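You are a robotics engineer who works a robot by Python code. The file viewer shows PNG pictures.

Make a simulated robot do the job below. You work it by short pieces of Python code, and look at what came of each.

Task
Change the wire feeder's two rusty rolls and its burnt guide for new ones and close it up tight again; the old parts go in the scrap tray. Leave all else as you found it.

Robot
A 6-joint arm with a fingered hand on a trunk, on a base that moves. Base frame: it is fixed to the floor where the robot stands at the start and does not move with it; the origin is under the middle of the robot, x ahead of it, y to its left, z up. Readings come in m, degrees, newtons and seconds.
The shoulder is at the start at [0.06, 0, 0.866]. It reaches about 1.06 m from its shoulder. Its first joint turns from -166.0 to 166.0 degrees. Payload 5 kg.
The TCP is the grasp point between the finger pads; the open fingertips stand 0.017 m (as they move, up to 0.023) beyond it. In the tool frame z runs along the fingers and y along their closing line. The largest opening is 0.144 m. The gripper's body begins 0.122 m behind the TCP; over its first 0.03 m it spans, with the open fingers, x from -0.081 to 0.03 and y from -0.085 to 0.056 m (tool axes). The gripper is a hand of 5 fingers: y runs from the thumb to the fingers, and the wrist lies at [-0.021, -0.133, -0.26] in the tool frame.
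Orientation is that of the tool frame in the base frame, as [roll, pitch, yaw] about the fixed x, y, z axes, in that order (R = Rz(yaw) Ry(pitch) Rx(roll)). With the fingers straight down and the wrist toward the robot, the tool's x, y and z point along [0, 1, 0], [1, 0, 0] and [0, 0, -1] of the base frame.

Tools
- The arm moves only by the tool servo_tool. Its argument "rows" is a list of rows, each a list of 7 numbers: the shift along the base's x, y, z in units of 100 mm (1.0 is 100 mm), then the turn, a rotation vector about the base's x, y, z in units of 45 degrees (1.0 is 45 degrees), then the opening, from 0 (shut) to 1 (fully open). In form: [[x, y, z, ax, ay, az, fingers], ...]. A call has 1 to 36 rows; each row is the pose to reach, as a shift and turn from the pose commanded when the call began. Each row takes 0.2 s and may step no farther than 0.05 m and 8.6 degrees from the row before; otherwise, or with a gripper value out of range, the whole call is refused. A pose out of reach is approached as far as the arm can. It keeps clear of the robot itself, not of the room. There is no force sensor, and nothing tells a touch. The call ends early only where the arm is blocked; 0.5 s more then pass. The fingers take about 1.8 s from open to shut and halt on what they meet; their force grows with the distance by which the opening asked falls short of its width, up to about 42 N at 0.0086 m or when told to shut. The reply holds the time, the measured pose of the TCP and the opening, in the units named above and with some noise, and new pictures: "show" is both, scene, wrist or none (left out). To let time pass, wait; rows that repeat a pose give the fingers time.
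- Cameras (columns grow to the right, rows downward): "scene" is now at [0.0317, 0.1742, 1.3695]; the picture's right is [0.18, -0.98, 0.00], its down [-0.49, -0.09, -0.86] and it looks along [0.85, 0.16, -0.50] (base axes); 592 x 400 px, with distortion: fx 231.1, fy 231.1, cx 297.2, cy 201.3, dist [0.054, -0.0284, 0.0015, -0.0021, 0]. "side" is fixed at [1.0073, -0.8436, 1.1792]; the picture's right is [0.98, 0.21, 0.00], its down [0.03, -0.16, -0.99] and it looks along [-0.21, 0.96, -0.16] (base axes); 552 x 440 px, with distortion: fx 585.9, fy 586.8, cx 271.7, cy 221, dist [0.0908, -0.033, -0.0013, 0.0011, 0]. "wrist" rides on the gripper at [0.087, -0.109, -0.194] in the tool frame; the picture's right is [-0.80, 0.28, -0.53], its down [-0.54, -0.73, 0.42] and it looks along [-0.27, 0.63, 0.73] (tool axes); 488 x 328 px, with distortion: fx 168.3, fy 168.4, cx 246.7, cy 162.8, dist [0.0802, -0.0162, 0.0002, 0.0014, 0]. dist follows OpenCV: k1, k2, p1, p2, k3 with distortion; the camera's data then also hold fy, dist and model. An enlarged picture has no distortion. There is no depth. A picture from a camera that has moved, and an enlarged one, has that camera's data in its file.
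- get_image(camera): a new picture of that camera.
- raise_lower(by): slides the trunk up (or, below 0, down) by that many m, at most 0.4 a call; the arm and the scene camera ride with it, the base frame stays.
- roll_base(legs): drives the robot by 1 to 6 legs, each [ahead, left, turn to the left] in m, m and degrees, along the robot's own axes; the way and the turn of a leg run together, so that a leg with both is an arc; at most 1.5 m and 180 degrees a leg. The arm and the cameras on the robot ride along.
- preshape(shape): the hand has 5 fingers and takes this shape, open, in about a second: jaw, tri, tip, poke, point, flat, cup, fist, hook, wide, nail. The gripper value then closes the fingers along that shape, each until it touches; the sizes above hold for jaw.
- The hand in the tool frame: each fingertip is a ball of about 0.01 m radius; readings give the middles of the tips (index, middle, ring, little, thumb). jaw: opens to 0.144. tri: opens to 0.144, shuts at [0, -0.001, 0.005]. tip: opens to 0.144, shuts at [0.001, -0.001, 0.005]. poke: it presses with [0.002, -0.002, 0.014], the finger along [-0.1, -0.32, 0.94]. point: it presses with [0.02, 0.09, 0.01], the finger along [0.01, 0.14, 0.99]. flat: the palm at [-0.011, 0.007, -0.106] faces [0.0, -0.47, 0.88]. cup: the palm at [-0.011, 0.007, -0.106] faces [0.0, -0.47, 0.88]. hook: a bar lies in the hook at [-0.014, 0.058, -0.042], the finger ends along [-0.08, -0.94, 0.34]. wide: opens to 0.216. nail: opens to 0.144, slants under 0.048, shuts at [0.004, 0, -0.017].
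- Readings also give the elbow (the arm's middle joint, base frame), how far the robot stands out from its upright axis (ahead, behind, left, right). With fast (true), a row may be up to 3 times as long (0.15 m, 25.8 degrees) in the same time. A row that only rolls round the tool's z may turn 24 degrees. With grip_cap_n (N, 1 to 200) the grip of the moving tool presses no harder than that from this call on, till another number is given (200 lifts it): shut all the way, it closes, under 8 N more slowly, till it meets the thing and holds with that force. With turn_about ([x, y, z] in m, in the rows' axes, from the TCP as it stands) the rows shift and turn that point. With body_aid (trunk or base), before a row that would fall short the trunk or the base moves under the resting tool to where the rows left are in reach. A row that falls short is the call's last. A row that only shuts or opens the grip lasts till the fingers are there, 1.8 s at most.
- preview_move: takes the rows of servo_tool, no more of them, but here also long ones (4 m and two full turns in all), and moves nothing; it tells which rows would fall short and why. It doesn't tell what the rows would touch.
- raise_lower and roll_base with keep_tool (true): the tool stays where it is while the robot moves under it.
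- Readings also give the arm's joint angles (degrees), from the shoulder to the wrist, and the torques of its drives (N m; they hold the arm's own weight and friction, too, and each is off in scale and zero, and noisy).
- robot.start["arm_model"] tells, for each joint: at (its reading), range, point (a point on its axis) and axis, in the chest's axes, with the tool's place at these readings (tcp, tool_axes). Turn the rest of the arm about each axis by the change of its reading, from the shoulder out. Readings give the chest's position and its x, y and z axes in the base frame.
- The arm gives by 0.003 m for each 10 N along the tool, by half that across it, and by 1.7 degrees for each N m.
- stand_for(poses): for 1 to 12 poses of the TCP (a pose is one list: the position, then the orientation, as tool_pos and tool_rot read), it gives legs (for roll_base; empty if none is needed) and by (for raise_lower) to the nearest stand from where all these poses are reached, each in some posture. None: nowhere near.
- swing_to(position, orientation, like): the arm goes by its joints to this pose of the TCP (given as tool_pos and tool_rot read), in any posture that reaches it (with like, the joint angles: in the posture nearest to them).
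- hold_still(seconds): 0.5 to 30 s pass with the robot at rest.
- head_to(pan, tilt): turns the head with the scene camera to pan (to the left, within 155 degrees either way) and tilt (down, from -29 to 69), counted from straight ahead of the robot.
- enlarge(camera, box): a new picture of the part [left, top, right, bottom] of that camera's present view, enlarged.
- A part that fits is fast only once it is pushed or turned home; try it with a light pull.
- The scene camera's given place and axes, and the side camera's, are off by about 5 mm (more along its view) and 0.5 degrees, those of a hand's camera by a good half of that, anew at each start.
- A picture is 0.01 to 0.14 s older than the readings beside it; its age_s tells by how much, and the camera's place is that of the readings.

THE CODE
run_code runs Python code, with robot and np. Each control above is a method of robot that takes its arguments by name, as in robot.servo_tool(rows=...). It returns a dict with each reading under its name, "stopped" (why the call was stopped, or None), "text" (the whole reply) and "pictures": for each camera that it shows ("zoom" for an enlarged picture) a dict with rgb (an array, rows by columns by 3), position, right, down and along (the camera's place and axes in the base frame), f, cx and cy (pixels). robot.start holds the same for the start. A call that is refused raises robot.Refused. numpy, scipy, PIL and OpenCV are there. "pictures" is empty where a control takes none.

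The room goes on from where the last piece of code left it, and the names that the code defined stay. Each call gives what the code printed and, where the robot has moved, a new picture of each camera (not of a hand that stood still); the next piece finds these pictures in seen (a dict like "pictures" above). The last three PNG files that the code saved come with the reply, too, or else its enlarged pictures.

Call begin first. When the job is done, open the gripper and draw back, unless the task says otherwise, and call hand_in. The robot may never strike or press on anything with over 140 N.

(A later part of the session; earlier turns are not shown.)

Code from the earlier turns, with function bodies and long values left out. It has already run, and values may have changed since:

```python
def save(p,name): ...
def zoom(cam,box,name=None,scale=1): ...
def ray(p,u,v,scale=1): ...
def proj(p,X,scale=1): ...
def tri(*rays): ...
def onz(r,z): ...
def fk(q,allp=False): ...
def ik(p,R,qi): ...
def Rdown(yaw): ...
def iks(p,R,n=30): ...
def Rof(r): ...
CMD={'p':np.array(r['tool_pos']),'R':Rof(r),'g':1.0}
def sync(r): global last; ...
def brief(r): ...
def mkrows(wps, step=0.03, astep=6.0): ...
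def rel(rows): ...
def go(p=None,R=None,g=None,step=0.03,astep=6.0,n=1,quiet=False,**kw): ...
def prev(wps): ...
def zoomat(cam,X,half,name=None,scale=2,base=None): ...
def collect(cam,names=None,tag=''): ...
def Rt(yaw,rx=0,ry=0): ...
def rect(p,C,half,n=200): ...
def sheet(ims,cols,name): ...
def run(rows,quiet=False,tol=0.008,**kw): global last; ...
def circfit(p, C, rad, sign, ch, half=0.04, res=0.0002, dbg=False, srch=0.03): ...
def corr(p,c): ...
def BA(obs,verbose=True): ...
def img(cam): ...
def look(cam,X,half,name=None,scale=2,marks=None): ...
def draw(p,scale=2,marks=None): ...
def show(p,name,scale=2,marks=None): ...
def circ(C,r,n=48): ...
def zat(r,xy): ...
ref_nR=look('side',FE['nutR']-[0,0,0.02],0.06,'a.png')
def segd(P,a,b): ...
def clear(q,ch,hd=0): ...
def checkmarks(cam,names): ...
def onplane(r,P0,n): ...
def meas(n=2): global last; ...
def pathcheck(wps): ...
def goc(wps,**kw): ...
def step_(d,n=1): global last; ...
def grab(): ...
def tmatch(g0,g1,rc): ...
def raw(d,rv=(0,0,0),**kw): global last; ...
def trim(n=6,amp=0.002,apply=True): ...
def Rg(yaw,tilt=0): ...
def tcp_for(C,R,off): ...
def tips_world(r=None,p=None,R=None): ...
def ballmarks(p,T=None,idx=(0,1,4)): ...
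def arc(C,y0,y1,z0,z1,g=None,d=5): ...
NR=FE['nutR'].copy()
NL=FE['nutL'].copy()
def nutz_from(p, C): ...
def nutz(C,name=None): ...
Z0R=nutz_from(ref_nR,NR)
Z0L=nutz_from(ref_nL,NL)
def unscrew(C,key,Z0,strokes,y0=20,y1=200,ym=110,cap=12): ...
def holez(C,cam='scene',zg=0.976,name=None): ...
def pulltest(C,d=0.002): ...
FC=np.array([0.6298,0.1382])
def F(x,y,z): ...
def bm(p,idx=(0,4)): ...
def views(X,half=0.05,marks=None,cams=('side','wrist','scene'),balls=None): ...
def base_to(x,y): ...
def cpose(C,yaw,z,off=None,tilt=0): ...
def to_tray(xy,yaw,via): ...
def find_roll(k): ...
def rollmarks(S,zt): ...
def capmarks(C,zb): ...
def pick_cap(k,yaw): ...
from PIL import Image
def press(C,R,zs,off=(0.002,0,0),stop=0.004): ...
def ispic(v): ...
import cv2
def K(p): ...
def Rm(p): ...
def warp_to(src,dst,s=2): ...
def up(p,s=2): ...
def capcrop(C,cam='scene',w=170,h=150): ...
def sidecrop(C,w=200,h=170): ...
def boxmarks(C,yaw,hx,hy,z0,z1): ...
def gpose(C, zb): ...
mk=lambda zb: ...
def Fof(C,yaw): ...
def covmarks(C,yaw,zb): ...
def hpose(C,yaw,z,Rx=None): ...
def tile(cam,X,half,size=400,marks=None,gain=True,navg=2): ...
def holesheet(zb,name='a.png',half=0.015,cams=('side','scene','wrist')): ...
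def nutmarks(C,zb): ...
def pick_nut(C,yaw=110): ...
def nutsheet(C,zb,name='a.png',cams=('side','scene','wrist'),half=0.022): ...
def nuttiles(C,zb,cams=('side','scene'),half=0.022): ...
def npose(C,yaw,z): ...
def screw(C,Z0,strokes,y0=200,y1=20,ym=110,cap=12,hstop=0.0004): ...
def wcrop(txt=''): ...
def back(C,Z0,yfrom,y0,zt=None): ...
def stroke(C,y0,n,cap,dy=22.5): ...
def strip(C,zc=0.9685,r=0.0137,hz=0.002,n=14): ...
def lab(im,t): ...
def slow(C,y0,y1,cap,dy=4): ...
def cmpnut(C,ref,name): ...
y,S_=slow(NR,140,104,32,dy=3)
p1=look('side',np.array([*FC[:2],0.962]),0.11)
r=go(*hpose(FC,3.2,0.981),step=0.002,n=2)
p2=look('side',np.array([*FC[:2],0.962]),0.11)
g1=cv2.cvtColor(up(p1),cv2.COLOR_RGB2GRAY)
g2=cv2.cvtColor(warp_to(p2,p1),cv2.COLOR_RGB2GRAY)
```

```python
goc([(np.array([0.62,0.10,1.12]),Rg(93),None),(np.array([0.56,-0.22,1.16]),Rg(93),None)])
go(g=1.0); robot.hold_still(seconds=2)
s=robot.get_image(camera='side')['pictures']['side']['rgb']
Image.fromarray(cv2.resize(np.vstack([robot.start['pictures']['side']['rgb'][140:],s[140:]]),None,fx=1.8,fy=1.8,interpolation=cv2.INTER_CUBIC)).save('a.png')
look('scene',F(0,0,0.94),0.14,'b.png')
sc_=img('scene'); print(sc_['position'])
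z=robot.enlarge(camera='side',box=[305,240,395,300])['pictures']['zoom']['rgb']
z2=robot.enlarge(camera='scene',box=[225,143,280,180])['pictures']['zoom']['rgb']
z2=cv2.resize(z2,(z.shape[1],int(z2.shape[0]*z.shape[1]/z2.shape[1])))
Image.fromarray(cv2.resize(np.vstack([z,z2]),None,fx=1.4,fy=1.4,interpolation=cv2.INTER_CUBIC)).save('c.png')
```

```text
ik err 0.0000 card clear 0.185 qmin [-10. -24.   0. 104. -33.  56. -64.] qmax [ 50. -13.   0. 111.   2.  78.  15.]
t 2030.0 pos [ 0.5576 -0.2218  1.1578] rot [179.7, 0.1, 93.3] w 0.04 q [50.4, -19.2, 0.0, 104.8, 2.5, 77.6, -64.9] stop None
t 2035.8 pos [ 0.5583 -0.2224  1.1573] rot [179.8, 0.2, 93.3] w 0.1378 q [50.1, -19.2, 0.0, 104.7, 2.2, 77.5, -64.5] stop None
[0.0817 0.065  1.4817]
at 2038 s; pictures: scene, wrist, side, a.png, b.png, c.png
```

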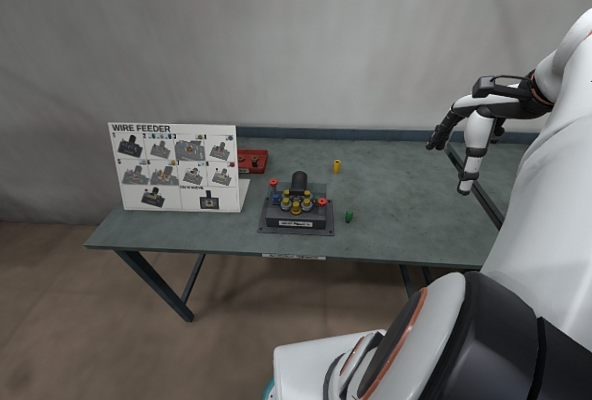

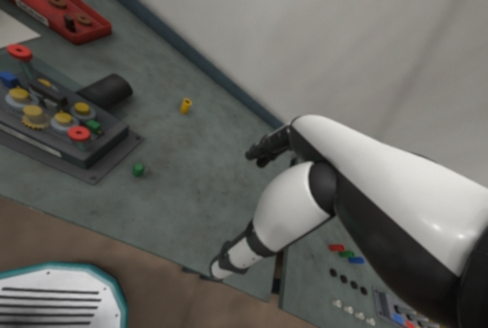

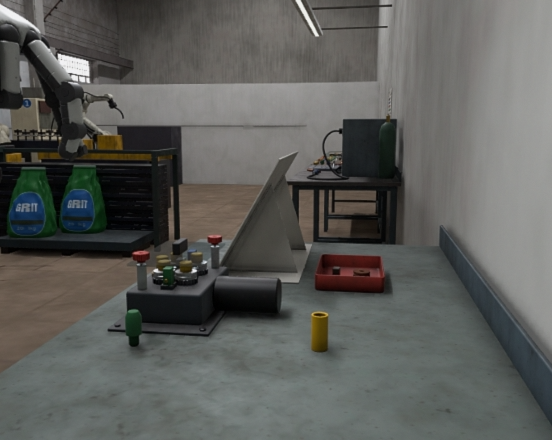

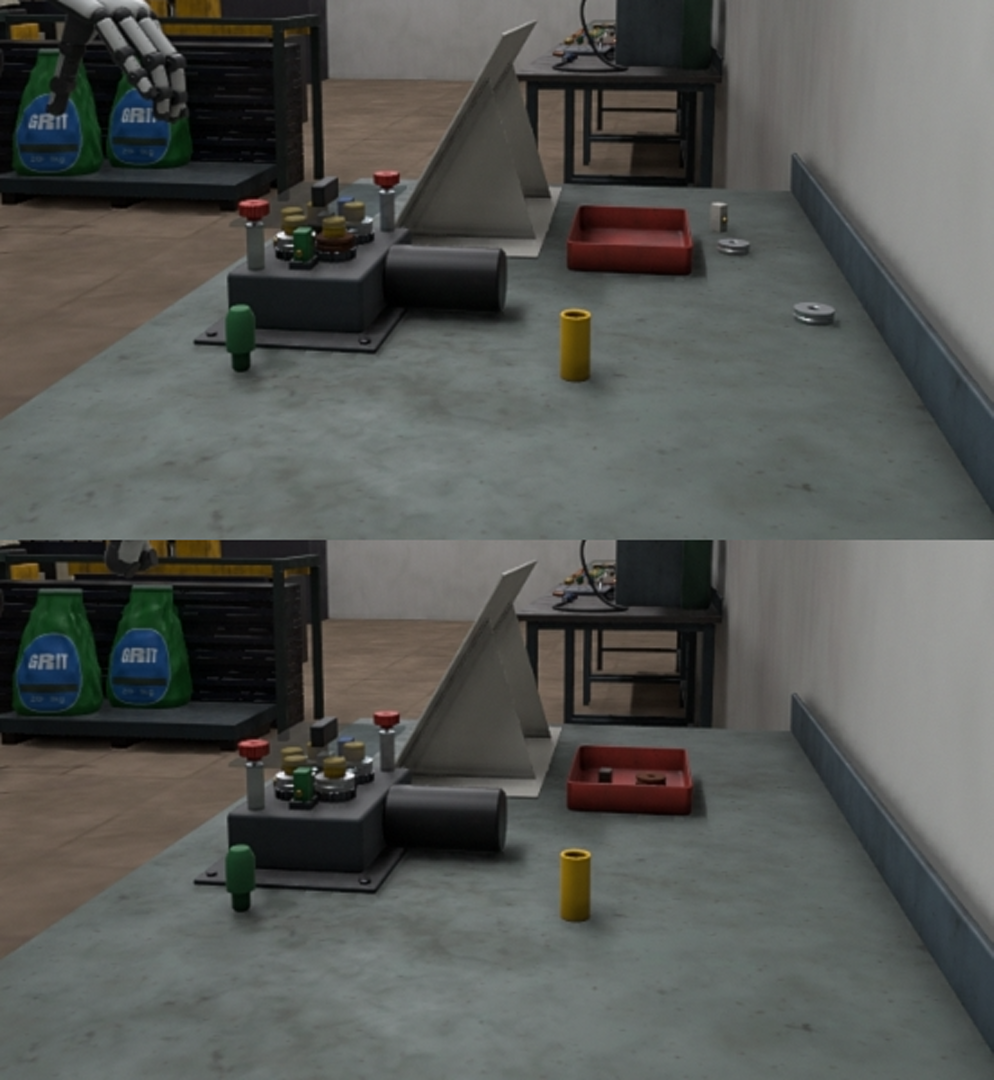

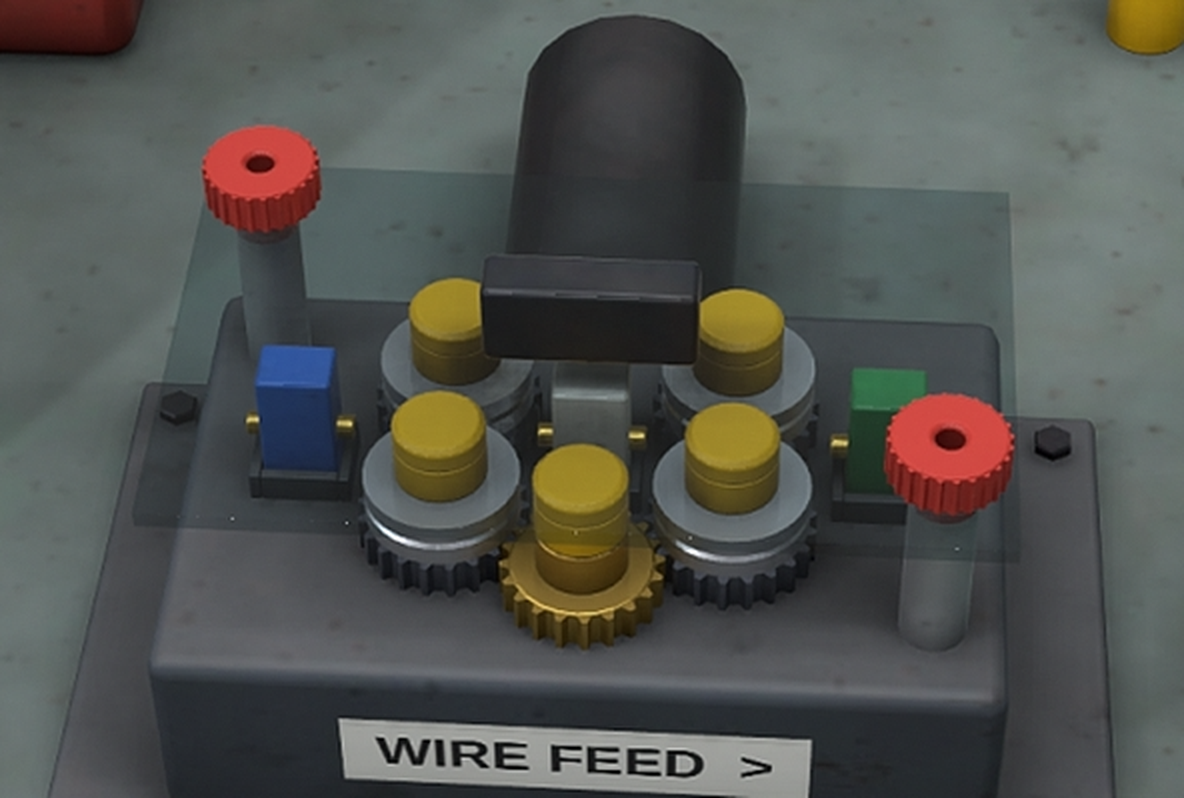

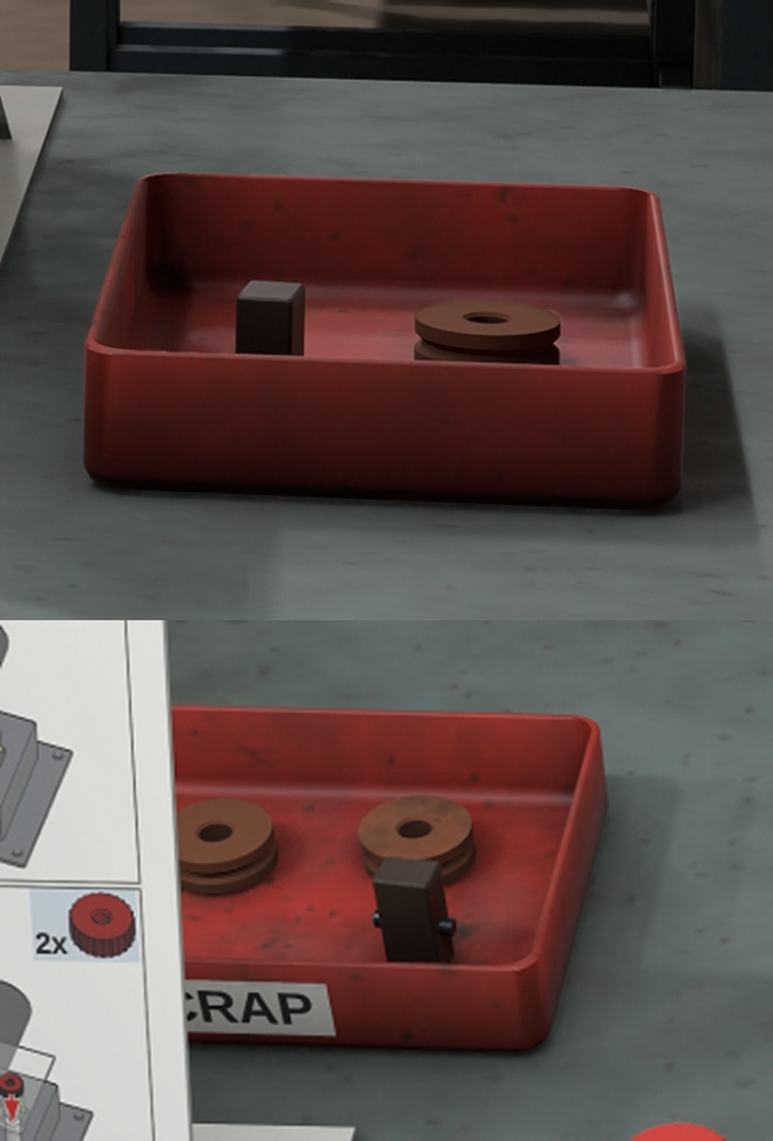

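```python
z=robot.enlarge(camera='scene',box=[255,235,335,275])['pictures']['zoom']['rgb']; Image.fromarray(cv2.resize(z,None,fx=2,fy=2,interpolation=cv2.INTER_CUBIC)).save('a.png')
print((nutz(NR)-Z0R)*1e3,(nutz(NL)-Z0L)*1e3)
```

```text
-0.09999999999998899 -0.09999999999998899
at 2038 s; pictures: a.png
```

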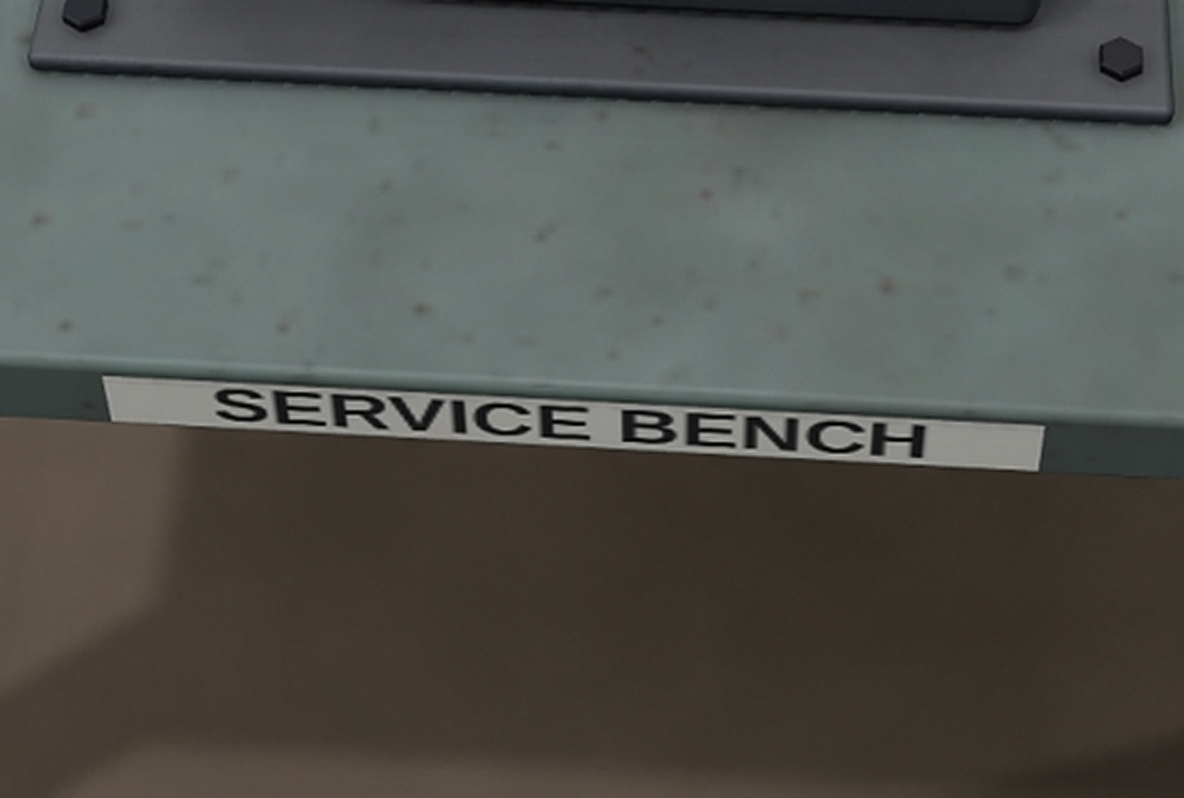

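Request:
hand_in()

```text
Handed in.
```

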